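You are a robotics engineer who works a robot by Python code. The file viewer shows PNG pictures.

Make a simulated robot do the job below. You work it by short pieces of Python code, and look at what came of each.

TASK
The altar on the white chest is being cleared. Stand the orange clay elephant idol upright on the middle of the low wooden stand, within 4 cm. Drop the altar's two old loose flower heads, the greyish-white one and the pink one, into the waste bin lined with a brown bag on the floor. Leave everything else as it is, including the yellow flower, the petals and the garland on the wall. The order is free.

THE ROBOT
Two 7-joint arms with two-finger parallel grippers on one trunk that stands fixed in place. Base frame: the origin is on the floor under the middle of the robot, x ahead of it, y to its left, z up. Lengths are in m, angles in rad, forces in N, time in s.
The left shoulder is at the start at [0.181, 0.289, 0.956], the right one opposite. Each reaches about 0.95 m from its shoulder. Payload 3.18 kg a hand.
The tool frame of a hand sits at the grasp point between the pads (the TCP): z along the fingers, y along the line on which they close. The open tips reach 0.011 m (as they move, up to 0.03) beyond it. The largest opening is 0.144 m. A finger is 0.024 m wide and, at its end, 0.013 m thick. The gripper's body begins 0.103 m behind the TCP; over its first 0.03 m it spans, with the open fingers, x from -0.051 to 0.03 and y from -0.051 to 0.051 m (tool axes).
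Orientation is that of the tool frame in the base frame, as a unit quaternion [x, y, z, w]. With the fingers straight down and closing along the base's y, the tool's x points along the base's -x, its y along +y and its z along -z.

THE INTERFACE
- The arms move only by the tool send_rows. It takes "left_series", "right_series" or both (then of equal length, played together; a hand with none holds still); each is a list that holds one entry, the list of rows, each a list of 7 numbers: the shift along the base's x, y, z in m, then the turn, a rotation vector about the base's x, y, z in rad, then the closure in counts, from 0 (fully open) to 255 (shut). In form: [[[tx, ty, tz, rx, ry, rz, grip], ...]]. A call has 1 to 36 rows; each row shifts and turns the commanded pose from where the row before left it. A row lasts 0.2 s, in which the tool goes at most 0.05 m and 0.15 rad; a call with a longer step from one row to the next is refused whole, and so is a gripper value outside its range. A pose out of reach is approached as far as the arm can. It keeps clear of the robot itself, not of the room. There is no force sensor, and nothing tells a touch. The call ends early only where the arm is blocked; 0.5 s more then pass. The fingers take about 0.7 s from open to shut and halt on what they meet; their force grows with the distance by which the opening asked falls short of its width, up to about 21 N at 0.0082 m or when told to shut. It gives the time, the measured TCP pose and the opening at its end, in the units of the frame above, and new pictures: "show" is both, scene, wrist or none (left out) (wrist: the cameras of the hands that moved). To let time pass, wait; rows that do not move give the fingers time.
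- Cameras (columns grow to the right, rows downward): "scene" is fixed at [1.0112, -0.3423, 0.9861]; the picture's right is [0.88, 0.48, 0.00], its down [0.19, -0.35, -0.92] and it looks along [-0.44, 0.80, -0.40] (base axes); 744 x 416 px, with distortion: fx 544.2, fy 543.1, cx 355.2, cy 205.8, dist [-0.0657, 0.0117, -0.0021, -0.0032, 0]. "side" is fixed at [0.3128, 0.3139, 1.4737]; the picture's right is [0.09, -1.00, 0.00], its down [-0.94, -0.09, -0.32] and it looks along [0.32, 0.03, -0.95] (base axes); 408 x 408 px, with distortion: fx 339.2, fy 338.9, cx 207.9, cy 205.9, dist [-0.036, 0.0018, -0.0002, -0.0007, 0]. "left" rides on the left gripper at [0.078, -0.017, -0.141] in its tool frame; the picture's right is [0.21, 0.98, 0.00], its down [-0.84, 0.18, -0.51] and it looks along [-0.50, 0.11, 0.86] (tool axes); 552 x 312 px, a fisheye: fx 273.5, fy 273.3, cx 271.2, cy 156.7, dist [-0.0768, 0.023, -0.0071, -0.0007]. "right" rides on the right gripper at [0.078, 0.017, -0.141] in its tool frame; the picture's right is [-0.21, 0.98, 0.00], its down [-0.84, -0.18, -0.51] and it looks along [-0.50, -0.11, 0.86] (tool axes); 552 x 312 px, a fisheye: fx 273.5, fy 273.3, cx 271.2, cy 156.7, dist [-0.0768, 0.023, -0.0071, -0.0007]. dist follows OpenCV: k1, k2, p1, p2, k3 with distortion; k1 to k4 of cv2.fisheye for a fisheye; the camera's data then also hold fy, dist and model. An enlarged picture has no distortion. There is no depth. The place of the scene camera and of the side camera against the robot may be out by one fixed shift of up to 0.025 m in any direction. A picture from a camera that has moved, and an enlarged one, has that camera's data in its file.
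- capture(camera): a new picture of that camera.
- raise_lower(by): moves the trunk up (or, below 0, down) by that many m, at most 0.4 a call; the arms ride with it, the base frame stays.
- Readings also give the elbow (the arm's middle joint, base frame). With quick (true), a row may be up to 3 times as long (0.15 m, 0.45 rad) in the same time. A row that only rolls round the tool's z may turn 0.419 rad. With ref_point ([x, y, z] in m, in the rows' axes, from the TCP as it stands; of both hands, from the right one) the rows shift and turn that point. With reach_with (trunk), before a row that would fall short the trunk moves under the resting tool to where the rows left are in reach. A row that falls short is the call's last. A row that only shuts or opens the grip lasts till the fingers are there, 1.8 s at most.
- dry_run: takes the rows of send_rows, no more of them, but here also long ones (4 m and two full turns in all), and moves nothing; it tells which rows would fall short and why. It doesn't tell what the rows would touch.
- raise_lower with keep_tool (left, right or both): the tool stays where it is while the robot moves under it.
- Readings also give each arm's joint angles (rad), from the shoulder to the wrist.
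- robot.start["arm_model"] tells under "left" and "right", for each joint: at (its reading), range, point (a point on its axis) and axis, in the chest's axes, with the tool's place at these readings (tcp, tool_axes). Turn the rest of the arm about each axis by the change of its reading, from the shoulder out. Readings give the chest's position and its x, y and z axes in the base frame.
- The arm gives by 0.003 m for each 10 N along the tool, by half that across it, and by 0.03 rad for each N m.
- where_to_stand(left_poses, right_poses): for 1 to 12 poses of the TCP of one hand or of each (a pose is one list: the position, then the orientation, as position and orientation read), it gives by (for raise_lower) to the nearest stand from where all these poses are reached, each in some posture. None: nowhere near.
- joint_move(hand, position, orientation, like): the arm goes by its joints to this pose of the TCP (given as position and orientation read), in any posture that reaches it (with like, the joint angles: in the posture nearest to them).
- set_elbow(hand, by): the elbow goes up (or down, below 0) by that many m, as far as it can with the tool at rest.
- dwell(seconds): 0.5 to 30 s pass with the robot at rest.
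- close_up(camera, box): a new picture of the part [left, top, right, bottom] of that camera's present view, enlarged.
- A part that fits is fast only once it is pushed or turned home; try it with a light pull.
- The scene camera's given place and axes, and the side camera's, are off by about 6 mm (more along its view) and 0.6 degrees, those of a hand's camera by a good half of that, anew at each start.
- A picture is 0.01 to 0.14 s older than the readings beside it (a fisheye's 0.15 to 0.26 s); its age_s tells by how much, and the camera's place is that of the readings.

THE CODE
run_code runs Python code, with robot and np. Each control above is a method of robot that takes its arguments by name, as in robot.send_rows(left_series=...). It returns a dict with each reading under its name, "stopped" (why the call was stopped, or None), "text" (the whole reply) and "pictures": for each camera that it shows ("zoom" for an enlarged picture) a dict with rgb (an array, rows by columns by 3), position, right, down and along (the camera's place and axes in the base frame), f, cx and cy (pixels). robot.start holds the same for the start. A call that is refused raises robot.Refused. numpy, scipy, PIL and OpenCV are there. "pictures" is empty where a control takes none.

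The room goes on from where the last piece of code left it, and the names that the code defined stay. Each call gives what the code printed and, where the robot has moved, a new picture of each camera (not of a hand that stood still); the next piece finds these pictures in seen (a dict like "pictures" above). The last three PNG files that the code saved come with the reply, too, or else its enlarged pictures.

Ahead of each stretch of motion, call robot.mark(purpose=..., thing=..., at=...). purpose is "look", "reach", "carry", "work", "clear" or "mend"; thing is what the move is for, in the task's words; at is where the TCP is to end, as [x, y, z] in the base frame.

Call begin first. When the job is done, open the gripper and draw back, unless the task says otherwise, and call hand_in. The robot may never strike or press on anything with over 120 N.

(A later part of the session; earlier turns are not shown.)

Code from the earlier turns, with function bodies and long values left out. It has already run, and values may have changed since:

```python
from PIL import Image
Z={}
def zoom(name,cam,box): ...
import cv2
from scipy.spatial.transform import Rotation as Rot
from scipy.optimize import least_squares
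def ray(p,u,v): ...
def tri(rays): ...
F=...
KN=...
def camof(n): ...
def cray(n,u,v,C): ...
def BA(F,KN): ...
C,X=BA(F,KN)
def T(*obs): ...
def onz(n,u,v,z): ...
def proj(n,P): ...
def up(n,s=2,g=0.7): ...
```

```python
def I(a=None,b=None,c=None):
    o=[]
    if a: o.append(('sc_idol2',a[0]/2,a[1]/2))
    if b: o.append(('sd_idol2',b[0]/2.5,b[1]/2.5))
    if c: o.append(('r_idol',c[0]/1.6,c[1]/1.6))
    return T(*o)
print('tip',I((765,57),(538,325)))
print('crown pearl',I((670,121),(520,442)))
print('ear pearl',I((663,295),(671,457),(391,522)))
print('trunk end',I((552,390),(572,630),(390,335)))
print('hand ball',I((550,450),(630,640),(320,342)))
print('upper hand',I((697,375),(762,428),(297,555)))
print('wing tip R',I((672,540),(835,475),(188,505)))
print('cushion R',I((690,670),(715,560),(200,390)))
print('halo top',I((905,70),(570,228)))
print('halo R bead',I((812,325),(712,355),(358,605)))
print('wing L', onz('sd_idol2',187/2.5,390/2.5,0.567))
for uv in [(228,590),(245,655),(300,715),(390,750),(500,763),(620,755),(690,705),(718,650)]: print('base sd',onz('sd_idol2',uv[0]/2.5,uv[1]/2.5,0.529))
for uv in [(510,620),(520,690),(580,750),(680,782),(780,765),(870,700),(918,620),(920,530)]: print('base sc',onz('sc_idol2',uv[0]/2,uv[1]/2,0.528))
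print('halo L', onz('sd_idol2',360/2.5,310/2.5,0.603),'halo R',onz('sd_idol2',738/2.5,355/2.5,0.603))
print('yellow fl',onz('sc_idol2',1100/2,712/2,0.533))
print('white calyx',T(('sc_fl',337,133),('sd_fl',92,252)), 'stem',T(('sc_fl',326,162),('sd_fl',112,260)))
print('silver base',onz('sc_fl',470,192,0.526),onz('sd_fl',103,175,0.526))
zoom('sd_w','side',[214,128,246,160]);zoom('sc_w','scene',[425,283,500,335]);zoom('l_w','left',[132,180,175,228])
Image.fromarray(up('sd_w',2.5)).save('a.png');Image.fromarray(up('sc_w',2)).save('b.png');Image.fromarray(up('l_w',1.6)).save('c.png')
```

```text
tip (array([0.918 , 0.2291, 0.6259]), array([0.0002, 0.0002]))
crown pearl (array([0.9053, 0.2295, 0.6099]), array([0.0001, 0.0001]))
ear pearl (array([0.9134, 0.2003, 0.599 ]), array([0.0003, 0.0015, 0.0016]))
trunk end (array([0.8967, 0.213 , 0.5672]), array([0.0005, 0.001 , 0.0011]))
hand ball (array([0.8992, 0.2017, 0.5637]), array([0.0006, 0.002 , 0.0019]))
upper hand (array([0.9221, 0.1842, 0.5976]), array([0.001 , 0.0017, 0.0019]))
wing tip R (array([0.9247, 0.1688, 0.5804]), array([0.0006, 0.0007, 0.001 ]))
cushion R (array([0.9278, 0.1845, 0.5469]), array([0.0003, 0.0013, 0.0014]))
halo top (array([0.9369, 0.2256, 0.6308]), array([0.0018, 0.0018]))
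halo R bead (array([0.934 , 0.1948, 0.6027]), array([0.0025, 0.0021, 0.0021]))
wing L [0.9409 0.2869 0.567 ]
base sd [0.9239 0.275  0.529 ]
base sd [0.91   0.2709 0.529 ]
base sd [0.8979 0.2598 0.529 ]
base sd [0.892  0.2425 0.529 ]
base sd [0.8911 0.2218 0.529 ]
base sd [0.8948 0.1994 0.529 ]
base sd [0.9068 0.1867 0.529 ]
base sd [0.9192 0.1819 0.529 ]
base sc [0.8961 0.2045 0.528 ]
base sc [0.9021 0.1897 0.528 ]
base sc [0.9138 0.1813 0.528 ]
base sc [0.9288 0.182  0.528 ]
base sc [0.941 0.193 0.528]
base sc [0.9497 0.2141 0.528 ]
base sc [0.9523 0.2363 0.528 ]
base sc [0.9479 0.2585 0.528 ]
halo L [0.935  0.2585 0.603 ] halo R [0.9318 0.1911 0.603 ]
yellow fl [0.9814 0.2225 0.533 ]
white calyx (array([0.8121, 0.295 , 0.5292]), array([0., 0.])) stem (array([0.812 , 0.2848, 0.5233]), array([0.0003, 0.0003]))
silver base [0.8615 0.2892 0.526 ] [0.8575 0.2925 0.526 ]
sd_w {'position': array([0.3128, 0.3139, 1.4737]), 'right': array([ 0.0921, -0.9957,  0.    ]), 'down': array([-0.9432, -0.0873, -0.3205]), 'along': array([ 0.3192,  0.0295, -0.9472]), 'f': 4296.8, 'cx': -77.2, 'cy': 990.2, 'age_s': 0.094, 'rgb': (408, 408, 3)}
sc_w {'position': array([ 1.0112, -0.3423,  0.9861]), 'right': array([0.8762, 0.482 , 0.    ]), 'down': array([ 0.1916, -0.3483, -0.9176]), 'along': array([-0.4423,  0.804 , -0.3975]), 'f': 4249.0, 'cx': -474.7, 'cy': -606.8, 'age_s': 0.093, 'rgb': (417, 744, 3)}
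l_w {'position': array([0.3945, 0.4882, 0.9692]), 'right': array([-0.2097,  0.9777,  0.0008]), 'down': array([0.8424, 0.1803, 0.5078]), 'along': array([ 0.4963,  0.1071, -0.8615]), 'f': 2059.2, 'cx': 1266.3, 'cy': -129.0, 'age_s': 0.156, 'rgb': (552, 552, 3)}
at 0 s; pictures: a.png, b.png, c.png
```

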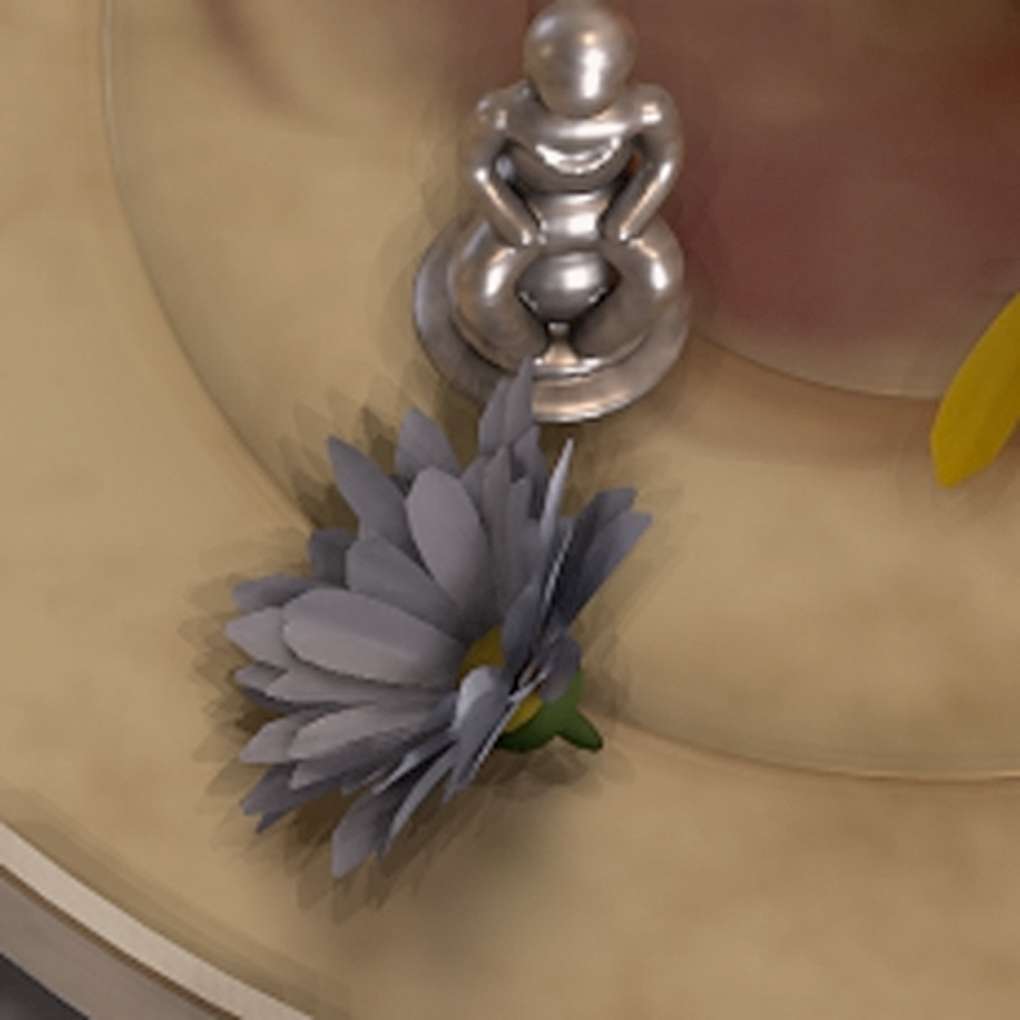

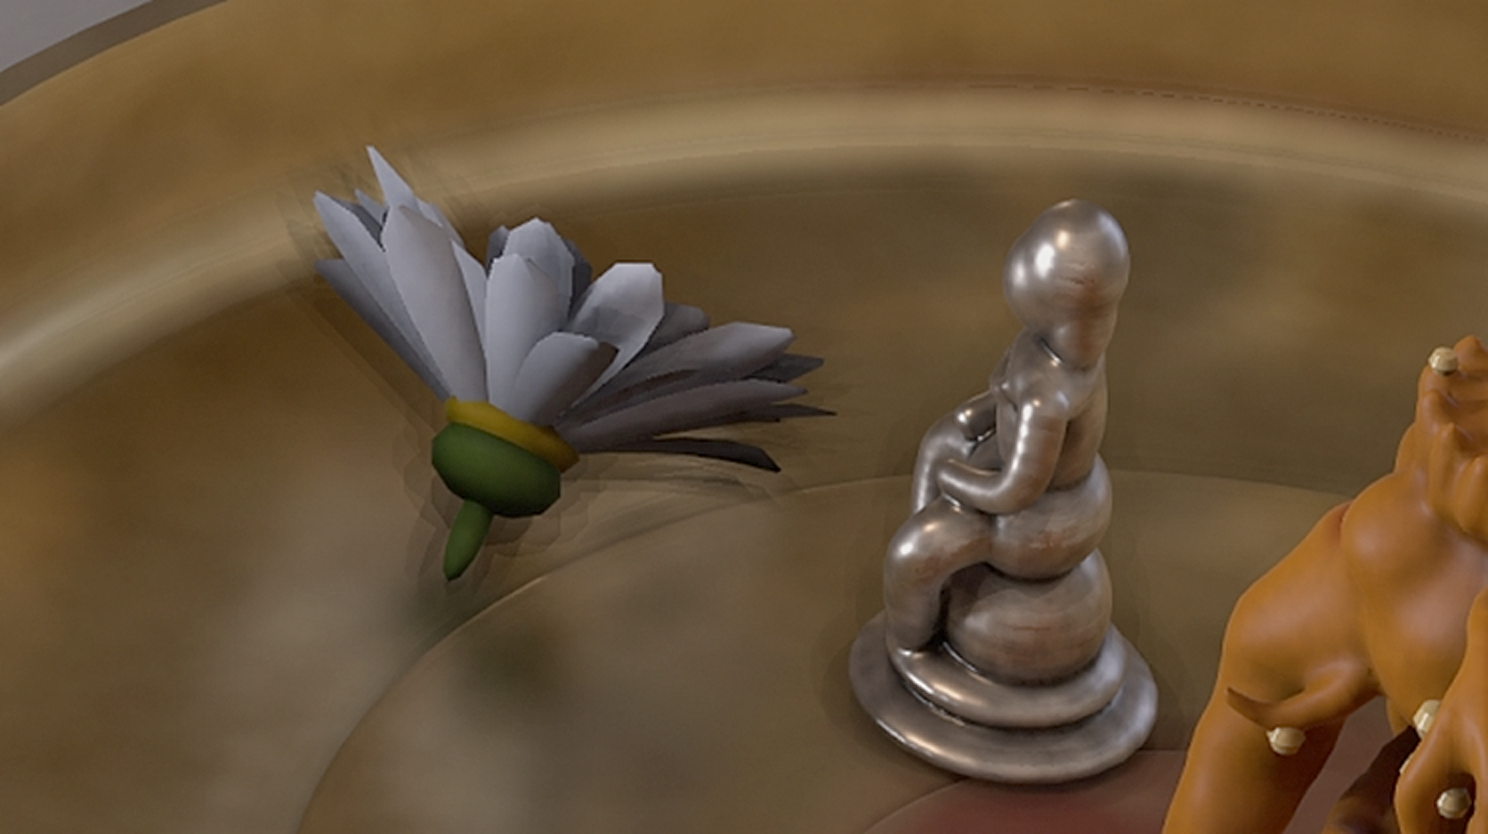

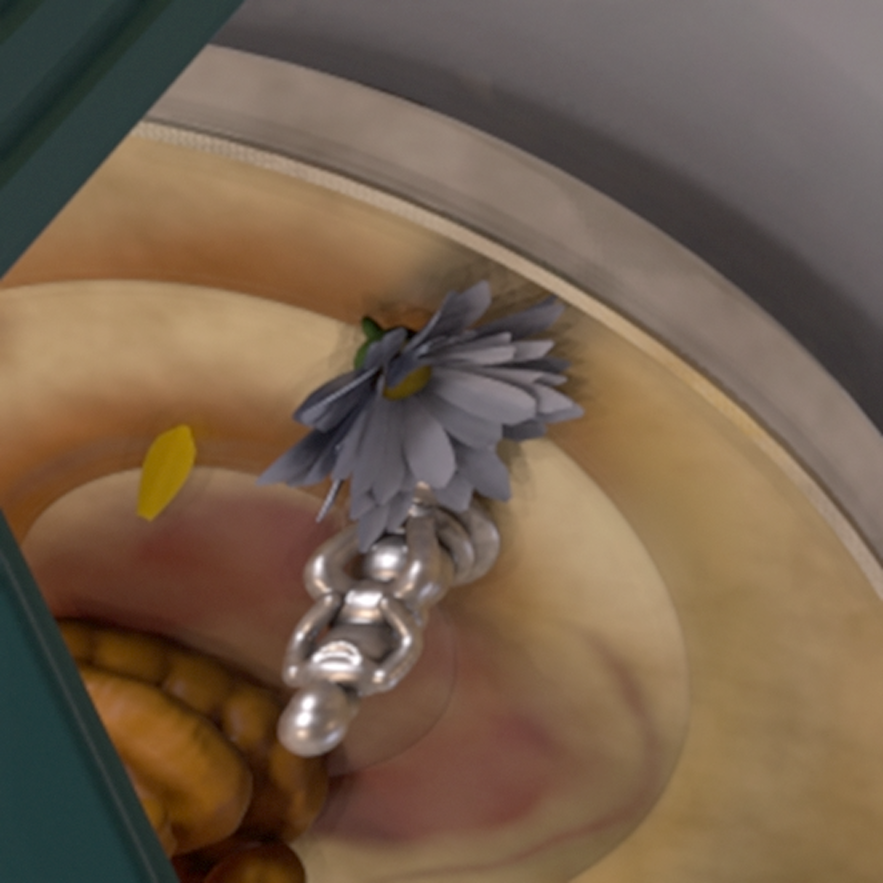

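```python
def circ(obs,x0):
    def res(x):
        r=[]
        for n,u,v in obs:
            o,d=cray(n,u,v,C); P=o+d*(x[2]-o[2])/d[2]; r.append(np.hypot(P[0]-x[0],P[1]-x[1])-x[3])
        return r
    s=least_squares(res,x0); return s.x,np.round(s.fun,4)
print('plate',circ([('sd_plate',31,200),('sd_plate',200,46),('sd_plate',366,195),('sd_plate',100,73),('sd_plate',300,85),('sd_plate',195,337),('sd_plate',80,293),
 ('sc_plate',37,165),('sc_plate',270,25),('sc_plate',654,255),('sc_plate',100,65),('sc_plate',500,78),('sc_plate',450,401),('sc_plate',200,347)],[0.89,0.26,0.55,0.14]))
print('bin',circ([('sd_bin',60,235),('sd_bin',170,113),('sd_bin',287,225),('sd_bin',170,350),('sd_bin',90,158),('sd_bin',255,305),
 ('sc_bin',256,113),('sc_bin',355,60),('sc_bin',454,100),('sc_bin',340,158),('sc_bin',285,77),('sc_bin',420,141)],[0.3,0.58,0.3,0.11]))
print('coco',circ([('side0',259,174),('side0',277,158),('side0',296,175),('side0',278,191),('sc_bin',478,228),('sc_bin',672,250),('sc_bin',560,206),('sc_bin',590,268)],[0.75,0.13,0.56,0.05]))
print('sign', T(('scene0',630,115),('side0',172,41)),T(('scene0',617,296),('side0',177,93)), onz('side0',85,97,0.52), onz('side0',62,47,0.75))
def W(a=None,b=None,c=None):
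    o=[]
    if a: o.append(('sd_w',a[0]/2.5,a[1]/2.5))
    if b: o.append(('sc_w',b[0]/2,b[1]/2))
    if c: o.append(('l_w',c[0]/1.6,c[1]/1.6))
    return T(*o)
print('stem',W((600,745),(450,578),(368,320)))
print('yellow ctr',W((495,665),None,(405,378)))
print('p1',W((340,875),(318,195),(485,283)))
print('p2',W((528,358),(790,340),(365,548)))
print('p3',W((228,630),None,(582,410)))
print('p4',W((640,505),None,(262,482)))
print('p5',W((570,440),None,(320,520)))
print('p6',W((332,440),None,(505,497)))
print('p7',W((250,810),None,(560,300)))
for uv in [(250,212),(293,179),(354,229),(312,268),(270,255),(335,195),(258,200)]: print('pink edge',onz('sd_fl',*uv,0.535))
for uv in [(214,292),(263,243),(386,349),(355,385),(270,375),(365,297)]: print('pink edge sc',onz('sc_fl',*uv,0.535))
zoom('sd_p','side',[248,130,280,162]);zoom('sc_p','scene',[405,330,480,385]);zoom('r_p','right',[372,165,415,208])
Image.fromarray(up('sd_p',2.5)).save('a.png');Image.fromarray(up('sc_p',2)).save('b.png');Image.fromarray(up('r_p',1.6)).save('c.png')
```

```text
plate (array([0.8925, 0.2595, 0.5496, 0.1406]), array([-0.0004,  0.0011,  0.0015, -0.0016, -0.0034, -0.0008,  0.    ,
        0.0001,  0.0003,  0.001 ,  0.0006,  0.0008,  0.0022, -0.0013]))
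bin (array([0.2175, 0.5711, 0.3042, 0.0998]), array([-0.0002, -0.0033, -0.0001, -0.002 , -0.0018, -0.002 , -0.0011,
        0.0007,  0.0012,  0.0014,  0.004 ,  0.0031]))
coco (array([0.7226, 0.1542, 0.5755, 0.046 ]), array([ 0.0071,  0.0056,  0.0072,  0.0057,  0.0034,  0.0064, -0.017 ,
       -0.0184]))
sign (array([0.982 , 0.4718, 0.7914]), array([0.0101, 0.0101])) (array([1.0227, 0.4871, 0.5111]), array([0.002, 0.002])) [0.9717 0.7885 0.52  ] [0.9642 0.7709 0.75  ]
stem (array([0.812 , 0.2848, 0.5233]), array([0.0004, 0.0002, 0.0005]))
yellow ctr (array([0.8127, 0.296 , 0.5358]), array([0., 0.]))
p1 (array([0.7869, 0.3106, 0.5396]), array([0.0013, 0.0015, 0.0012]))
p2 (array([0.8376, 0.2951, 0.551 ]), array([0.0004, 0.0002, 0.0003]))
p3 (array([0.8176, 0.3228, 0.5308]), array([0.0011, 0.0011]))
p4 (array([0.817 , 0.2836, 0.5604]), array([0.0006, 0.0006]))
p5 (array([0.8251, 0.2911, 0.5583]), array([0.0001, 0.0001]))
p6 (array([0.8337, 0.3134, 0.5389]), array([0.0002, 0.0002]))
p7 (array([0.8   , 0.3181, 0.5253]), array([0.0004, 0.0004]))
pink edge [0.8382 0.2189 0.535 ]
pink edge [0.8586 0.1985 0.535 ]
pink edge [0.8334 0.1674 0.535 ]
pink edge [0.8101 0.1872 0.535 ]
pink edge [0.8153 0.208  0.535 ]
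pink edge [0.8515 0.1774 0.535 ]
pink edge [0.8452 0.2153 0.535 ]
pink edge sc [0.8114 0.1884 0.535 ]
pink edge sc [0.8154 0.2183 0.535 ]
pink edge sc [0.8661 0.1894 0.535 ]
pink edge sc [0.8635 0.1701 0.535 ]
pink edge sc [0.8404 0.1619 0.535 ]
pink edge sc [0.8526 0.209  0.535 ]
sd_p {'position': array([0.3128, 0.3139, 1.4737]), 'right': array([ 0.0921, -0.9957,  0.    ]), 'down': array([-0.9432, -0.0873, -0.3205]), 'along': array([ 0.3192,  0.0295, -0.9472]), 'f': 4285.6, 'cx': -507.2, 'cy': 963.2, 'age_s': 0.094, 'rgb': (408, 408, 3)}
sc_p {'position': array([ 1.0112, -0.3423,  0.9861]), 'right': array([0.8762, 0.482 , 0.    ]), 'down': array([ 0.1916, -0.3483, -0.9176]), 'along': array([-0.4423,  0.804 , -0.3975]), 'f': 3978.1, 'cx': -275.2, 'cy': -915.6, 'age_s': 0.093, 'rgb': (417, 744, 3)}
r_p {'position': array([0.4926, 0.0221, 0.9298]), 'right': array([ 0.2097,  0.9778, -0.0001]), 'down': array([ 0.8418, -0.1804,  0.5087]), 'along': array([ 0.4973, -0.1068, -0.8609]), 'f': 2059.2, 'cx': -749.3, 'cy': 20.3, 'age_s': 0.198, 'rgb': (552, 552, 3)}
at 0 s; pictures: a.png, b.png, c.png
```

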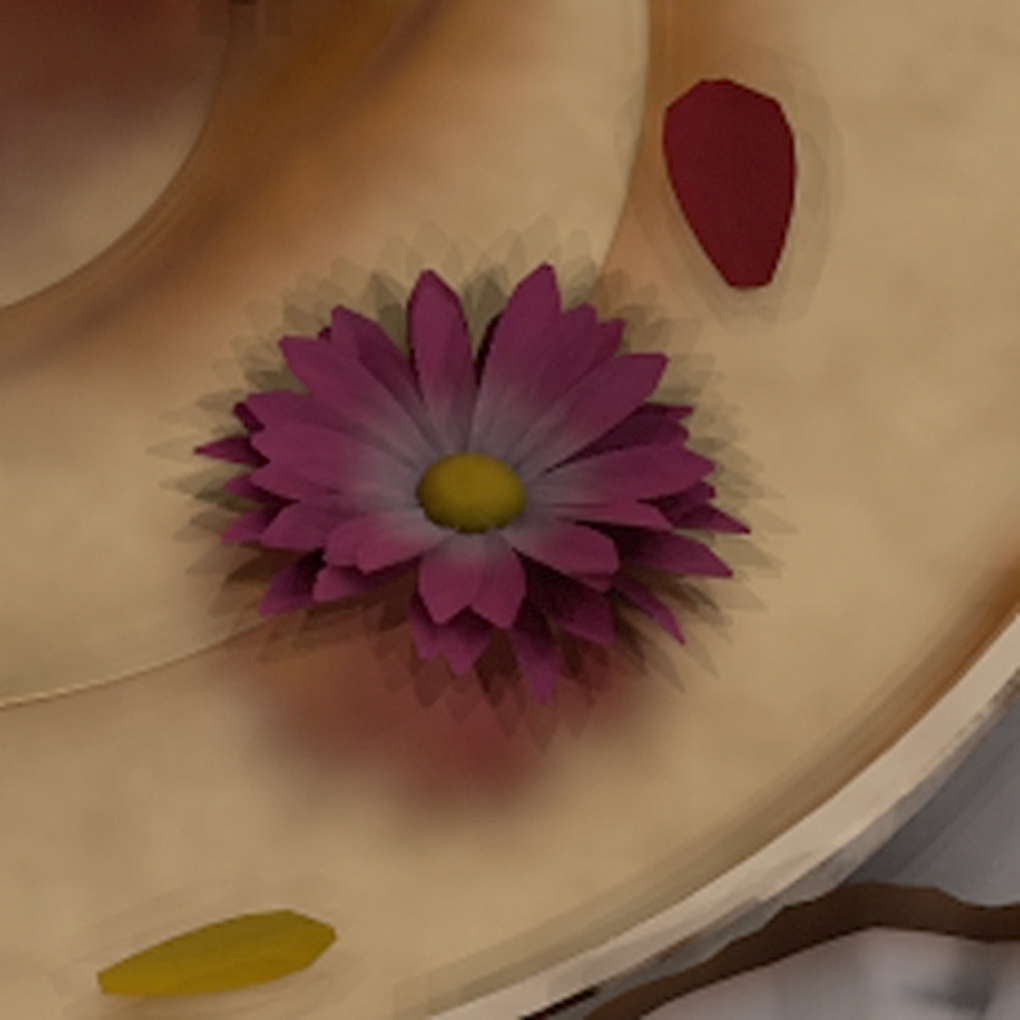

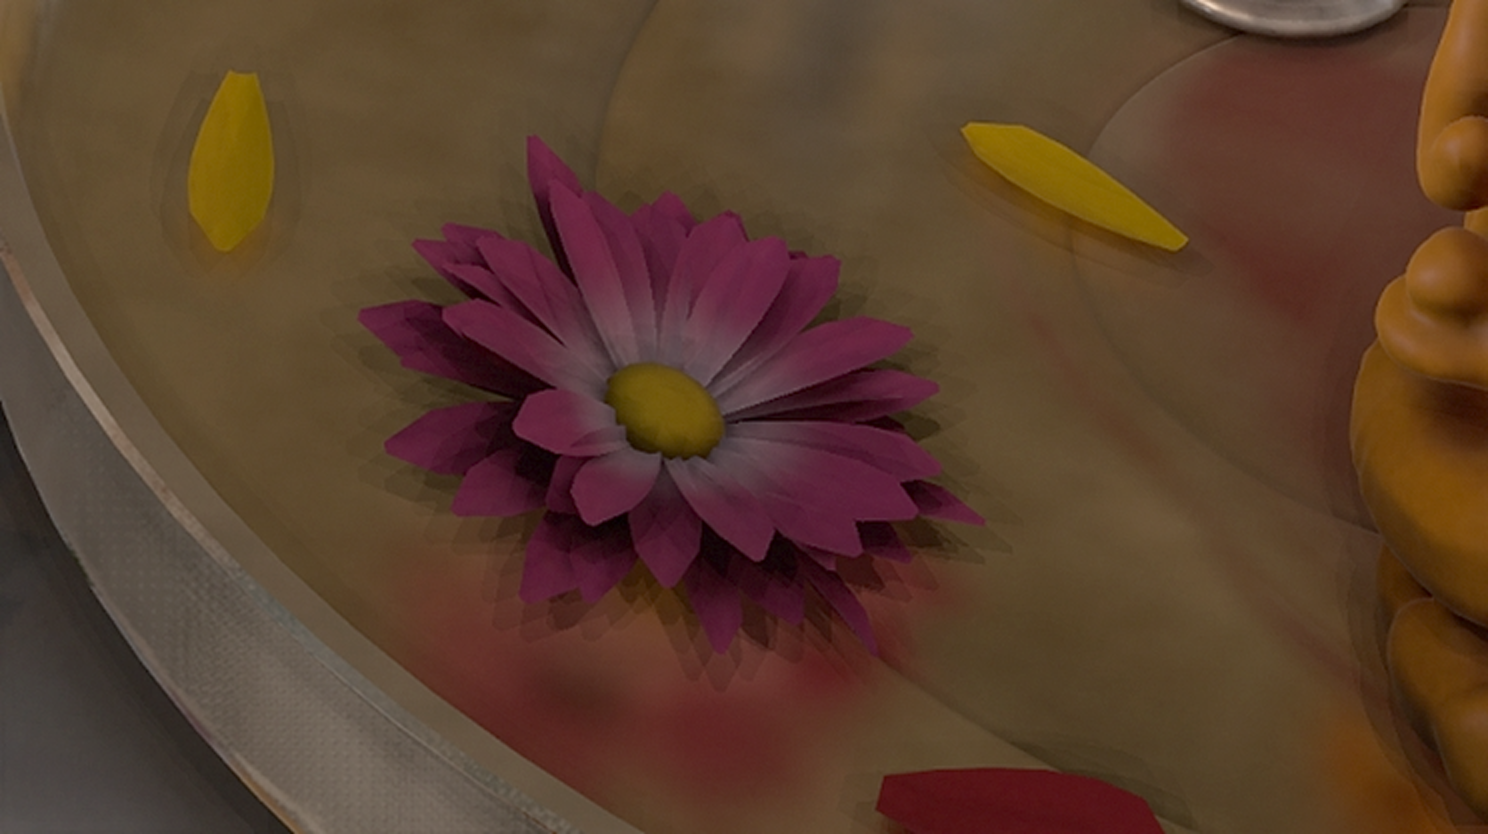

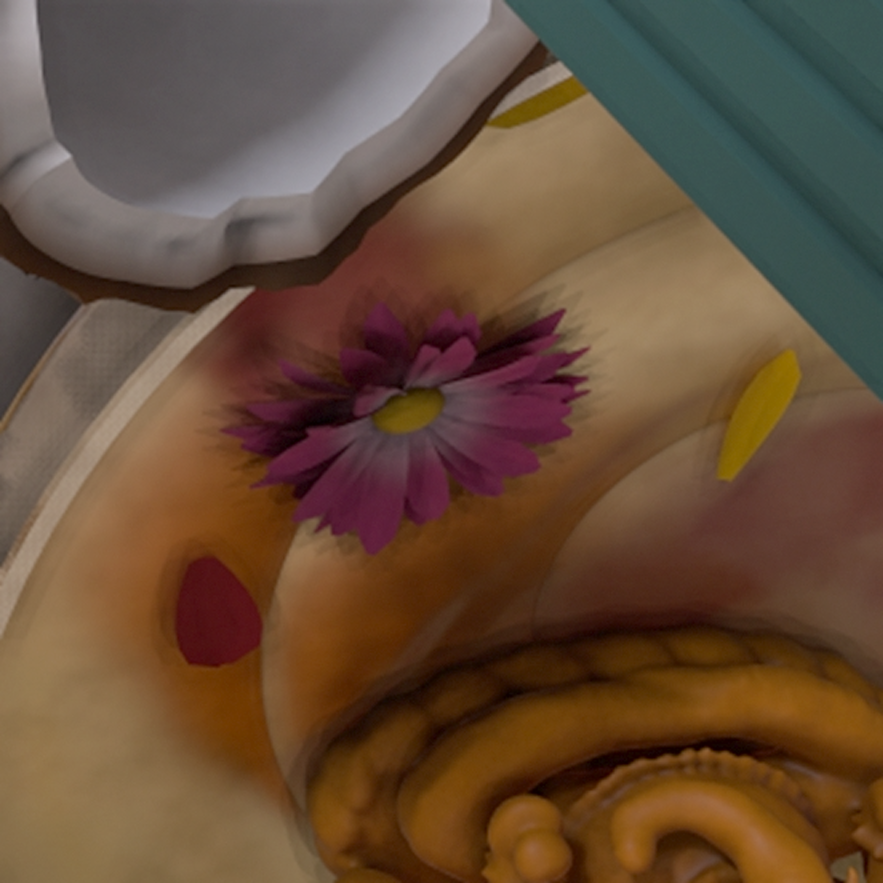

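```python
F['pink']=[('sd_p',470/2.5,490/2.5),('sc_p',665/2,410/2),('r_p',408/1.6,410/1.6)]
F['stem']=[('sd_w',600/2.5,745/2.5),('sc_w',225,289),('l_w',368/1.6,320/1.6)]
F['earp']=[('sc_idol2',663/2,295/2),('sd_idol2',671/2.5,457/2.5),('r_idol',391/1.6,522/1.6)]
C,X=BA(F,KN)
def ony(n,u,v,y):
    o,d=cray(n,u,v,C); return np.round(o+d*(y-o[1])/d[1],4)
for uv in [(530,370),(545,310),(565,250),(620,200),(655,160)]: print('front',ony('sc_idol2',uv[0]/2,uv[1]/2,0.229))
for uv,y in [((955,110),0.235),((940,290),0.26),((905,480),0.265),((770,690),0.188),((810,400),0.192),((850,300),0.195)]: print('back',ony('sc_idol2',uv[0]/2,uv[1]/2,y))
print('wing L', onz('sd_idol2',187/2.5,390/2.5,0.5804), 'upper hand L',onz('sd_idol2',280/2.5,362/2.5,0.5976))
print('trunk',I(None,(495,600),(505,375)),I(None,(505,515),(543,447)))
R0=Rot.from_quat([0,1,0,0])
def Q(yaw): return (Rot.from_euler('z',yaw,degrees=True)*R0)
for yaw in (86.7,-93.3):
    r=robot.where_to_stand(left_poses=[[0.918,0.228,0.595]+list(Q(yaw).as_quat()),[0.918,0.228,0.70]+list(Q(yaw).as_quat()),[0.832,0.657,0.62]+list(Q(yaw).as_quat()),[0.832,0.657,0.70]+list(Q(yaw).as_quat())])
    print(yaw,r['text'])
    r=robot.dry_run(left_series=[[[0.918-0.4728,0.228-0.5049,0.70-0.8283,0,0,np.radians(yaw),100],[0,0,-0.105,0,0,0,100],[0,0,0.06,0,0,0,100],[-0.086,0.429,0,0,0,0,100],[0,0,-0.04,0,0,0,100]]])
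    print(r['text'])
```

```text
cost 9.432382448643196 
 [[-0.0013  0.0135 -0.0122 -0.0013 -0.0052  0.007 ]
 [-0.0037  0.0026 -0.0073 -0.      0.0003 -0.0009]
 [-0.0005 -0.0003  0.0012  0.0003 -0.0002  0.0036]
 [-0.0005  0.0005  0.0015 -0.0004 -0.0015 -0.0019]] [-0.0023  0.0073 -0.009 ]
ypA [0.8553 0.2491 0.5241] [0.0003, 0.0002, 0.0007, 0.001]
rpA [0.8786 0.1685 0.5245] [0.0002, 0.0004, 0.0002]
rpB [0.9606 0.3212 0.5254] [0.0001, 0.0002, 0.0002]
ypB [0.9857 0.2858 0.5247] [0.0001, 0.0005, 0.0004]
ypC [0.7882 0.2151 0.5239] [0.0001, 0.0002]
pink [0.8375 0.1936 0.5313] [0.0003, 0.0, 0.0002]
silverhead [0.8617 0.2927 0.5684] [0.0001, 0.0007, 0.0007]
idoltip [0.9184 0.2288 0.626 ] [0.0001, 0.0002]
standNR [0.7652 0.5438 0.5421] [0.0018, 0.0006, 0.0015]
standFR [0.9642 0.6328 0.5452] [0.0005, 0.0007, 0.0006]
standFL [0.9057 0.7684 0.5452] [0.0003, 0.0005, 0.0002]
standNL [0.7045 0.6812 0.5433] [0.0002, 0.0001]
chestNL [0.6389 0.7446 0.5073] [0.0012, 0.0007]
chestNR [ 0.6381 -0.0462  0.507 ] [0.0004, 0.0024, 0.0042]
stem [0.8123 0.2845 0.5233] [0.0003, 0.0001, 0.0004]
earp [0.9133 0.2008 0.5987] [0.0, 0.0004, 0.0003]
sc_hands 0.0007
sc_hands 0.0006
sc_hands 0.0004
sc_hands 0.0011
sd_rh 0.001
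sd_lh 0.001
front [0.8892 0.229  0.5572]
front [0.8904 0.229  0.5693]
front [0.8923 0.229  0.5815]
front [0.8997 0.229  0.5936]
front [0.9041 0.229  0.6025]
back [0.9453 0.235  0.6219]
back [0.9448 0.26   0.5731]
back [0.9439 0.265  0.5318]
back [0.9389 0.188  0.5451]
back [0.9374 0.192  0.5947]
back [0.9402 0.195  0.6113]
wing L [0.932  0.287  0.5804] upper hand L [0.9273 0.2714 0.5976]
trunk (array([0.8926, 0.2286, 0.5832]), array([0.0014, 0.0014])) (array([0.9004, 0.2295, 0.5963]), array([0.0004, 0.0004]))
86.7 by: None
left hand would fall short: row 1, 2, 3, 4, 5 (row 1: the arm is stretched; short by 0.042 m and 0.122 rad; no clear posture reaches the last pose from here; it does with the tool turned by [0.349, -0.384, 0.0] rad about the base axes; with reach_with the robot looks for a place from which the rows are in reach)
-93.3 by: None
left hand would fall short: row 1, 2, 3, 4, 5 (row 1: the arm is stretched; short by 0.042 m and 0.122 rad; no clear posture reaches the last pose from here; it does with the tool turned by [0.349, -0.384, 0.0] rad about the base axes; with reach_with the robot looks for a place from which the rows are in reach)
at 0 s; pictures: scene, side
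```

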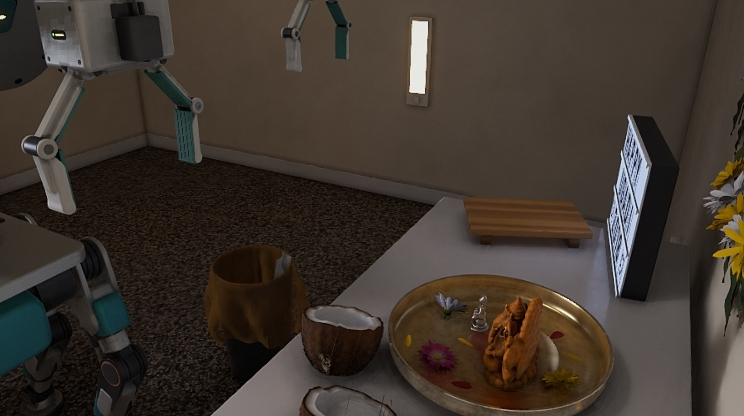

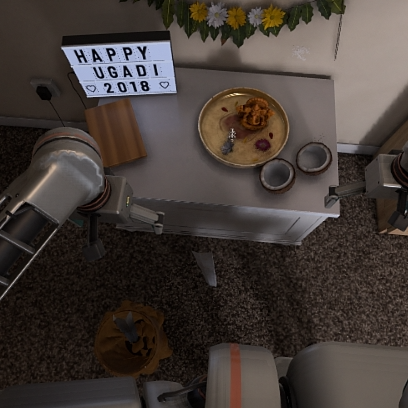

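```python
from scipy.spatial.transform import Slerp
def O(yaw,tilt=0): return Rot.from_euler('z',yaw,degrees=True)*Rot.from_euler('y',-tilt,degrees=True)*R0
cur={'p':np.array(robot.start['left_position'],float),'R':R0,'g':0}
def dry(wps):
    p,R=cur['p'],cur['R']; rows=[]
    for q,S in wps:
        rows.append(list(np.array(q)-p)+list((S*R.inv()).as_rotvec())+[0]); p,R=np.array(q),S
    r=robot.dry_run(left_series=[rows]); print(r['text']); return r
G=np.array([0.9283,0.228,0.580]); RG=O(-3.5,30); zg=RG.apply([0,0,1]); print(zg)
RS=O(24,30); zs=RS.apply([0,0,1])
S=np.array([0.8349+0.006,0.6566+0.003,0.602])
Wf=np.array([0.813,0.303,0.556]); RW=O(-17,0)
Pf=np.array([0.8365,0.193,0.556]); RP=O(49,0)
B=np.array([0.2175,0.571,0.36])
u=np.array([0,0,1.])
dry([(G-0.09*zg,RG),(G,RG),(G+0.09*u,RG),(S+0.06*u,RS),(S,RS),(S-0.09*zs,RS),(Wf+0.08*u,RW),(Wf,RW),(Wf+0.09*u,RW),([0.55,0.45,0.65],RW),(B+0.15*u,O(0)),(B,O(0))])
dry([(B+0.15*u,O(0)),(B,O(0)),([0.5,0.45,0.65],O(20)),(Pf+0.08*u,RP),(Pf,RP),(Pf+0.08*u,RP),([0.5,0.45,0.65],RP),(B+0.15*u,RP),(B,RP)])
```

```text
[ 0.4991 -0.0305 -0.866 ]
every row is in reach
every row is in reach
at 0 s; pictures: scene, side
```

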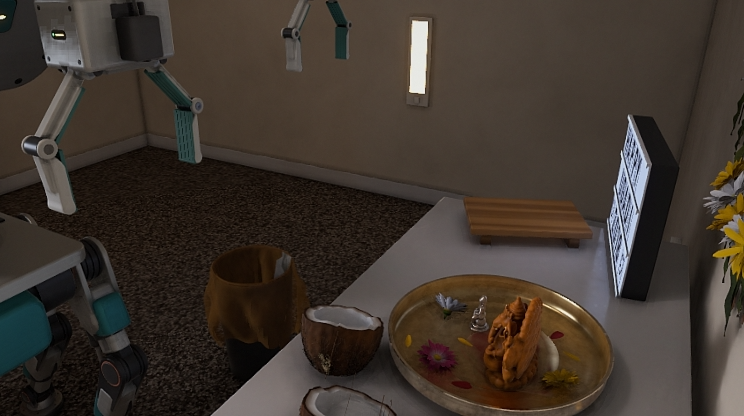

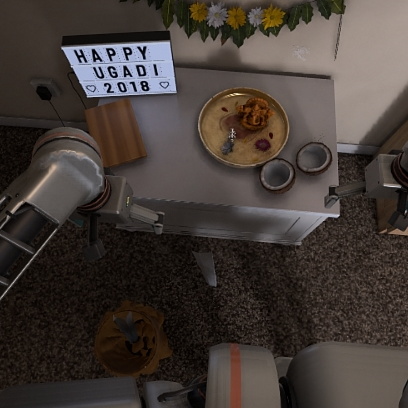

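```python
def plan(wps,vmax=0.042,acc=0.012,wmax=0.12,blend=0.05,vend=None):
    # wps: (pos,Rot,grip); rounded corners, eased speed; returns poses per row
    P=[cur['p']]+[np.array(w[0],float) for w in wps]; Rs=[cur['R']]+[w[1] for w in wps]; Gs=[cur['g']]+[w[2] for w in wps]
    Rref=Rs[0]
    V=np.array([np.r_[p,(R*Rref.inv()).as_rotvec(),g] for p,R,g in zip(P,Rs,Gs)])
    L=[max(np.linalg.norm(V[i+1,:3]-V[i,:3]),1e-6) for i in range(len(V)-1)]
    pts=[V[0]]
    def line(a,b):
        for t in np.linspace(0,1,120)[1:]: pts.append(a+(b-a)*t)
    for i in range(1,len(V)-1):
        b=blend[i-1] if hasattr(blend,'__len__') else blend
        a=V[i]+(V[i-1]-V[i])*min(b/L[i-1],0.5); c=V[i]+(V[i+1]-V[i])*min(b/L[i],0.5)
        line(pts[-1],a)
        for t in np.linspace(0,1,80)[1:]: pts.append((1-t)**2*a+2*t*(1-t)*V[i]+t*t*c)
    line(pts[-1],V[-1]); pts=np.array(pts)
    RR=Rot.from_rotvec(pts[:,3:6])
    ds=np.maximum(np.linalg.norm(np.diff(pts[:,:3],axis=0),axis=1),(RR[1:]*RR[:-1].inv()).magnitude()*vmax/wmax)
    keep=np.r_[True,ds>1e-9]; pts=pts[keep]; s=np.r_[0,np.cumsum(ds[ds>1e-9])]
    ae=vend or acc
    v=np.minimum(vmax,np.minimum(np.sqrt(2*acc*s+1e-8),np.sqrt(2*ae*(s[-1]-s)+1e-8)))
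    t=np.r_[0,np.cumsum(np.diff(s)/(0.5*(v[1:]+v[:-1])))]
    n=int(np.ceil(t[-1])); out=[]
    for tt in np.linspace(0,t[-1],n+1)[1:]:
        q=np.array([np.interp(tt,t,pts[:,j]) for j in range(7)])
        out.append((q[:3],Rot.from_rotvec(q[3:6])*Rref,float(np.clip(round(q[6]),0,255))))
    return out
def torows(poses):
    p,R=cur['p'],cur['R']; rows=[]
    for q,S,g in poses:
        rows.append([float(x) for x in np.r_[q-p,(S*R.inv()).as_rotvec(),g]]); p,R=q,S
    return rows
def go(poses,show='none',check=True):
    rows=torows(poses); print(len(rows),'rows')
    if check:
        d=robot.dry_run(left_series=[rows])
        if 'every row is in reach' not in d['text']:
            print('NOT SENT',d['text']); return None
    r=robot.send_rows(left_series=[rows],show=show) if show!='none' else robot.send_rows(left_series=[rows])
    cur['p'],cur['R'],cur['g']=poses[-1]
    print(r['text']); print('stopped',r['stopped'],'err',np.array(r['left_position'])-cur['p'],(Rot.from_quat(r['left_orientation'])*cur['R'].inv()).as_rotvec())
    return r
pre=G-0.09*zg
robot.mark(purpose='reach',thing='orange clay elephant idol',at=[float(x) for x in G])
r=go(plan([(pre-0.07*zg+np.array([-0.03,0.01,0]),RG,0),(pre,RG,0)],blend=0.06))
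p=robot.capture(camera='left')['pictures']['left']; Z['l1_0']=p
print({a:b for a,b in p.items() if a!='rgb'})
Image.fromarray(up('l1_0',2.5)).save('a.png')
```

```text
17 rows
time_s: 5.3
left_position: [0.8841, 0.2284, 0.6575]
left_orientation: [0.031, 0.966, -0.009, 0.256]
left_grip_width: 0.1438
left_joint angles: [1.689, 0.38, -0.766, 1.344, 1.155, -1.758, 1.065]
left_elbow: [0.4829, 0.4012, 0.7842]
right_position: [0.5722, 0.0049, 0.7881]
right_orientation: [0.0, 1.0, -0.001, 0.001]
right_grip_width: 0.1435
right_joint angles: [2.571, 0.195, -1.665, 1.758, -1.85, 1.792, -2.164]
right_elbow: [0.5307, -0.3284, 1.0599]
left joints allow a turn about the tool's z of: [4.189, -2.443]
trunk travel left (down, up): [-0.05, 0.319]
chest position: [0.1652, -0.0003, 0.9685]
chest axes: [[0.7623, 0.0, -0.6472], [0.0, 1.0, 0.0001], [0.6472, -0.0001, 0.7623]]
stopped None err [ 0.0007 -0.0023 -0.0004] [-0.0012  0.0055 -0.0035]
{'position': array([0.7468, 0.2222, 0.7422]), 'right': array([-0.1192,  0.9875, -0.1034]), 'down': array([0.4905, 0.1492, 0.8586]), 'along': array([ 0.8632,  0.0516, -0.5022]), 'f': 273.5, 'cx': 271.2, 'cy': 156.7, 'fy': 273.3, 'dist': array([-0.0768,  0.023 , -0.0071, -0.0007]), 'model': 'fisheye', 'age_s': 0.172}
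at 5 s; pictures: scene, left, side, a.png
```

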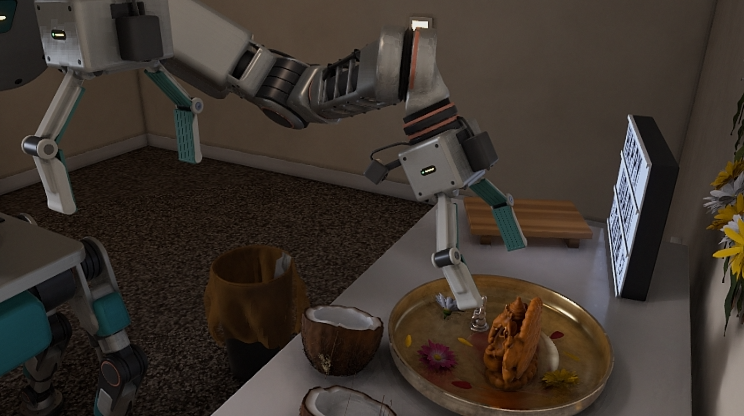

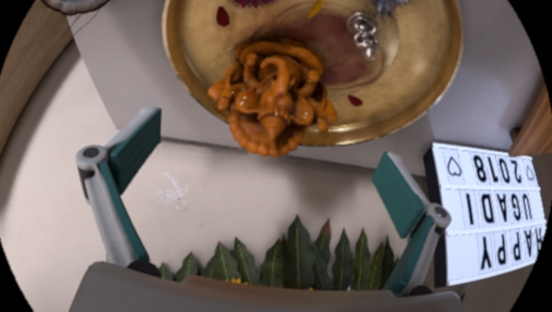

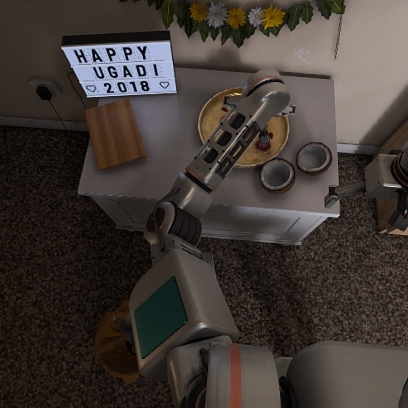

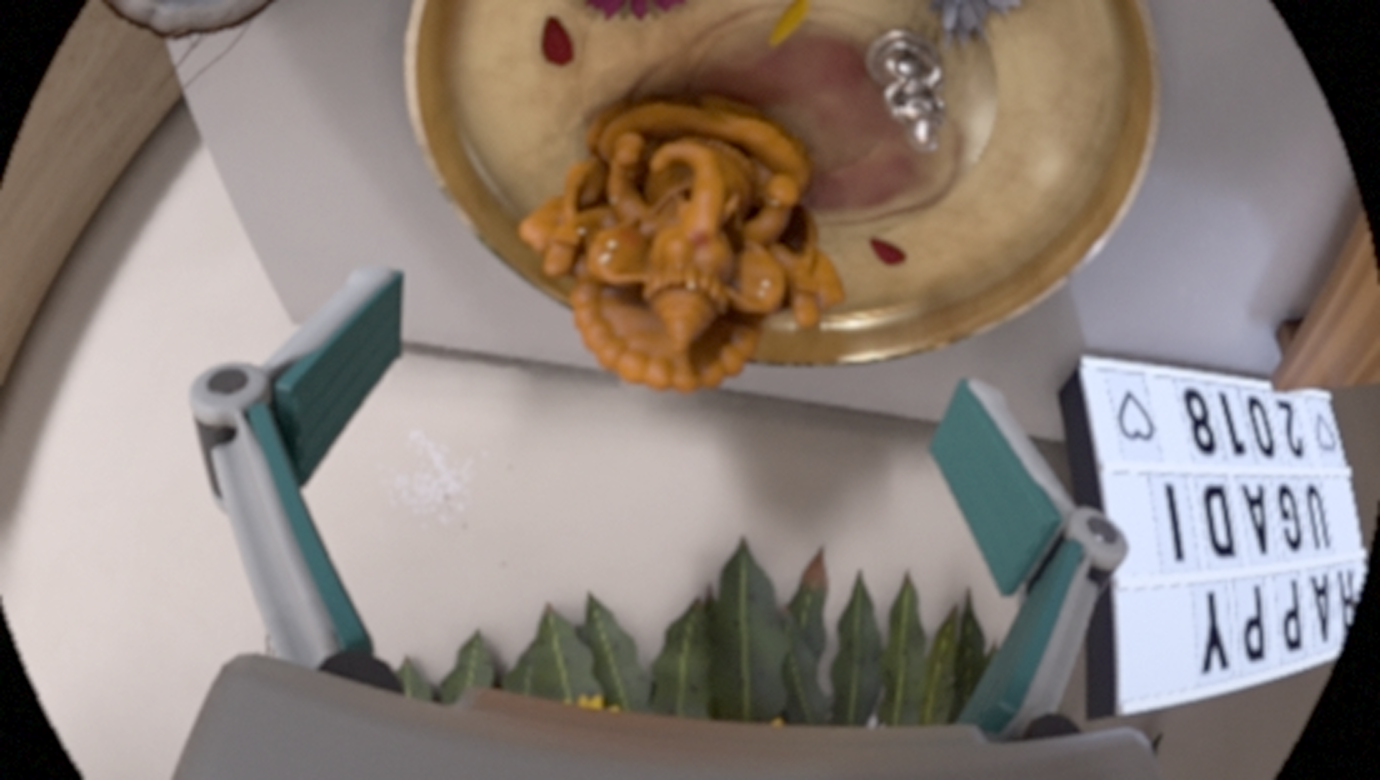

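```python
zoom('l1_idol','left',[195,10,355,170])
zoom('l1_silver','left',[290,0,410,120])
zoom('sc_h1','scene',[420,200,580,320])
Image.fromarray(up('l1_idol',2)).save('a.png');Image.fromarray(up('l1_silver',2)).save('b.png');Image.fromarray(up('sc_h1',2)).save('c.png')
print(robot.capture(camera='left')['text'])
for k in ['idoltip','earp','silverhead','rpA','rpB','ypA']: print(k,proj('l1_idol',X[k])*2,proj('l1_silver',X[k])*2)
print(proj('l1_idol',np.array([[0.9247,0.1688,0.5804],[0.932,0.287,0.5804]]))*2)
```

```text
l1_idol {'position': array([0.7468, 0.2222, 0.7422]), 'right': array([-0.1192,  0.9875, -0.1034]), 'down': array([0.4905, 0.1492, 0.8586]), 'along': array([ 0.8632,  0.0516, -0.5022]), 'f': 793.8, 'cx': 261.6, 'cy': 510.1, 'age_s': 0.172, 'rgb': (552, 552, 3)}
l1_silver {'position': array([0.7468, 0.2222, 0.7422]), 'right': array([-0.1192,  0.9875, -0.1034]), 'down': array([0.4905, 0.1492, 0.8586]), 'along': array([ 0.8632,  0.0516, -0.5022]), 'f': 871.2, 'cx': -50.9, 'cy': 669.7, 'age_s': 0.172, 'rgb': (552, 552, 3)}
sc_h1 {'position': array([ 1.0112, -0.3423,  0.9861]), 'right': array([0.8762, 0.482 , 0.    ]), 'down': array([ 0.1916, -0.3483, -0.9176]), 'along': array([-0.4423,  0.804 , -0.3975]), 'f': 1852.2, 'cx': -128.8, 'cy': 19.5, 'age_s': 0.074, 'rgb': (417, 744, 3)}
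taken
idoltip [[511.9813 910.6151]] [[-114.1126 1219.13  ]]
earp [[331.9367 691.317 ]] [[-311.7126  978.4491]]
silverhead [[1146.0679  329.6271]] [[581.8011 581.4923]]
rpA [[188.8089  81.0402]] [[-468.7961  308.6668]]
rpB [[1030.1768  665.6479]] [[454.6099 950.277 ]]
ypA [[805.964    7.8606]] [[208.5351 228.3518]]
[[132.161  614.58  ]
 [908.5181 770.9194]]
at 5 s; pictures: a.png, b.png, c.png
```

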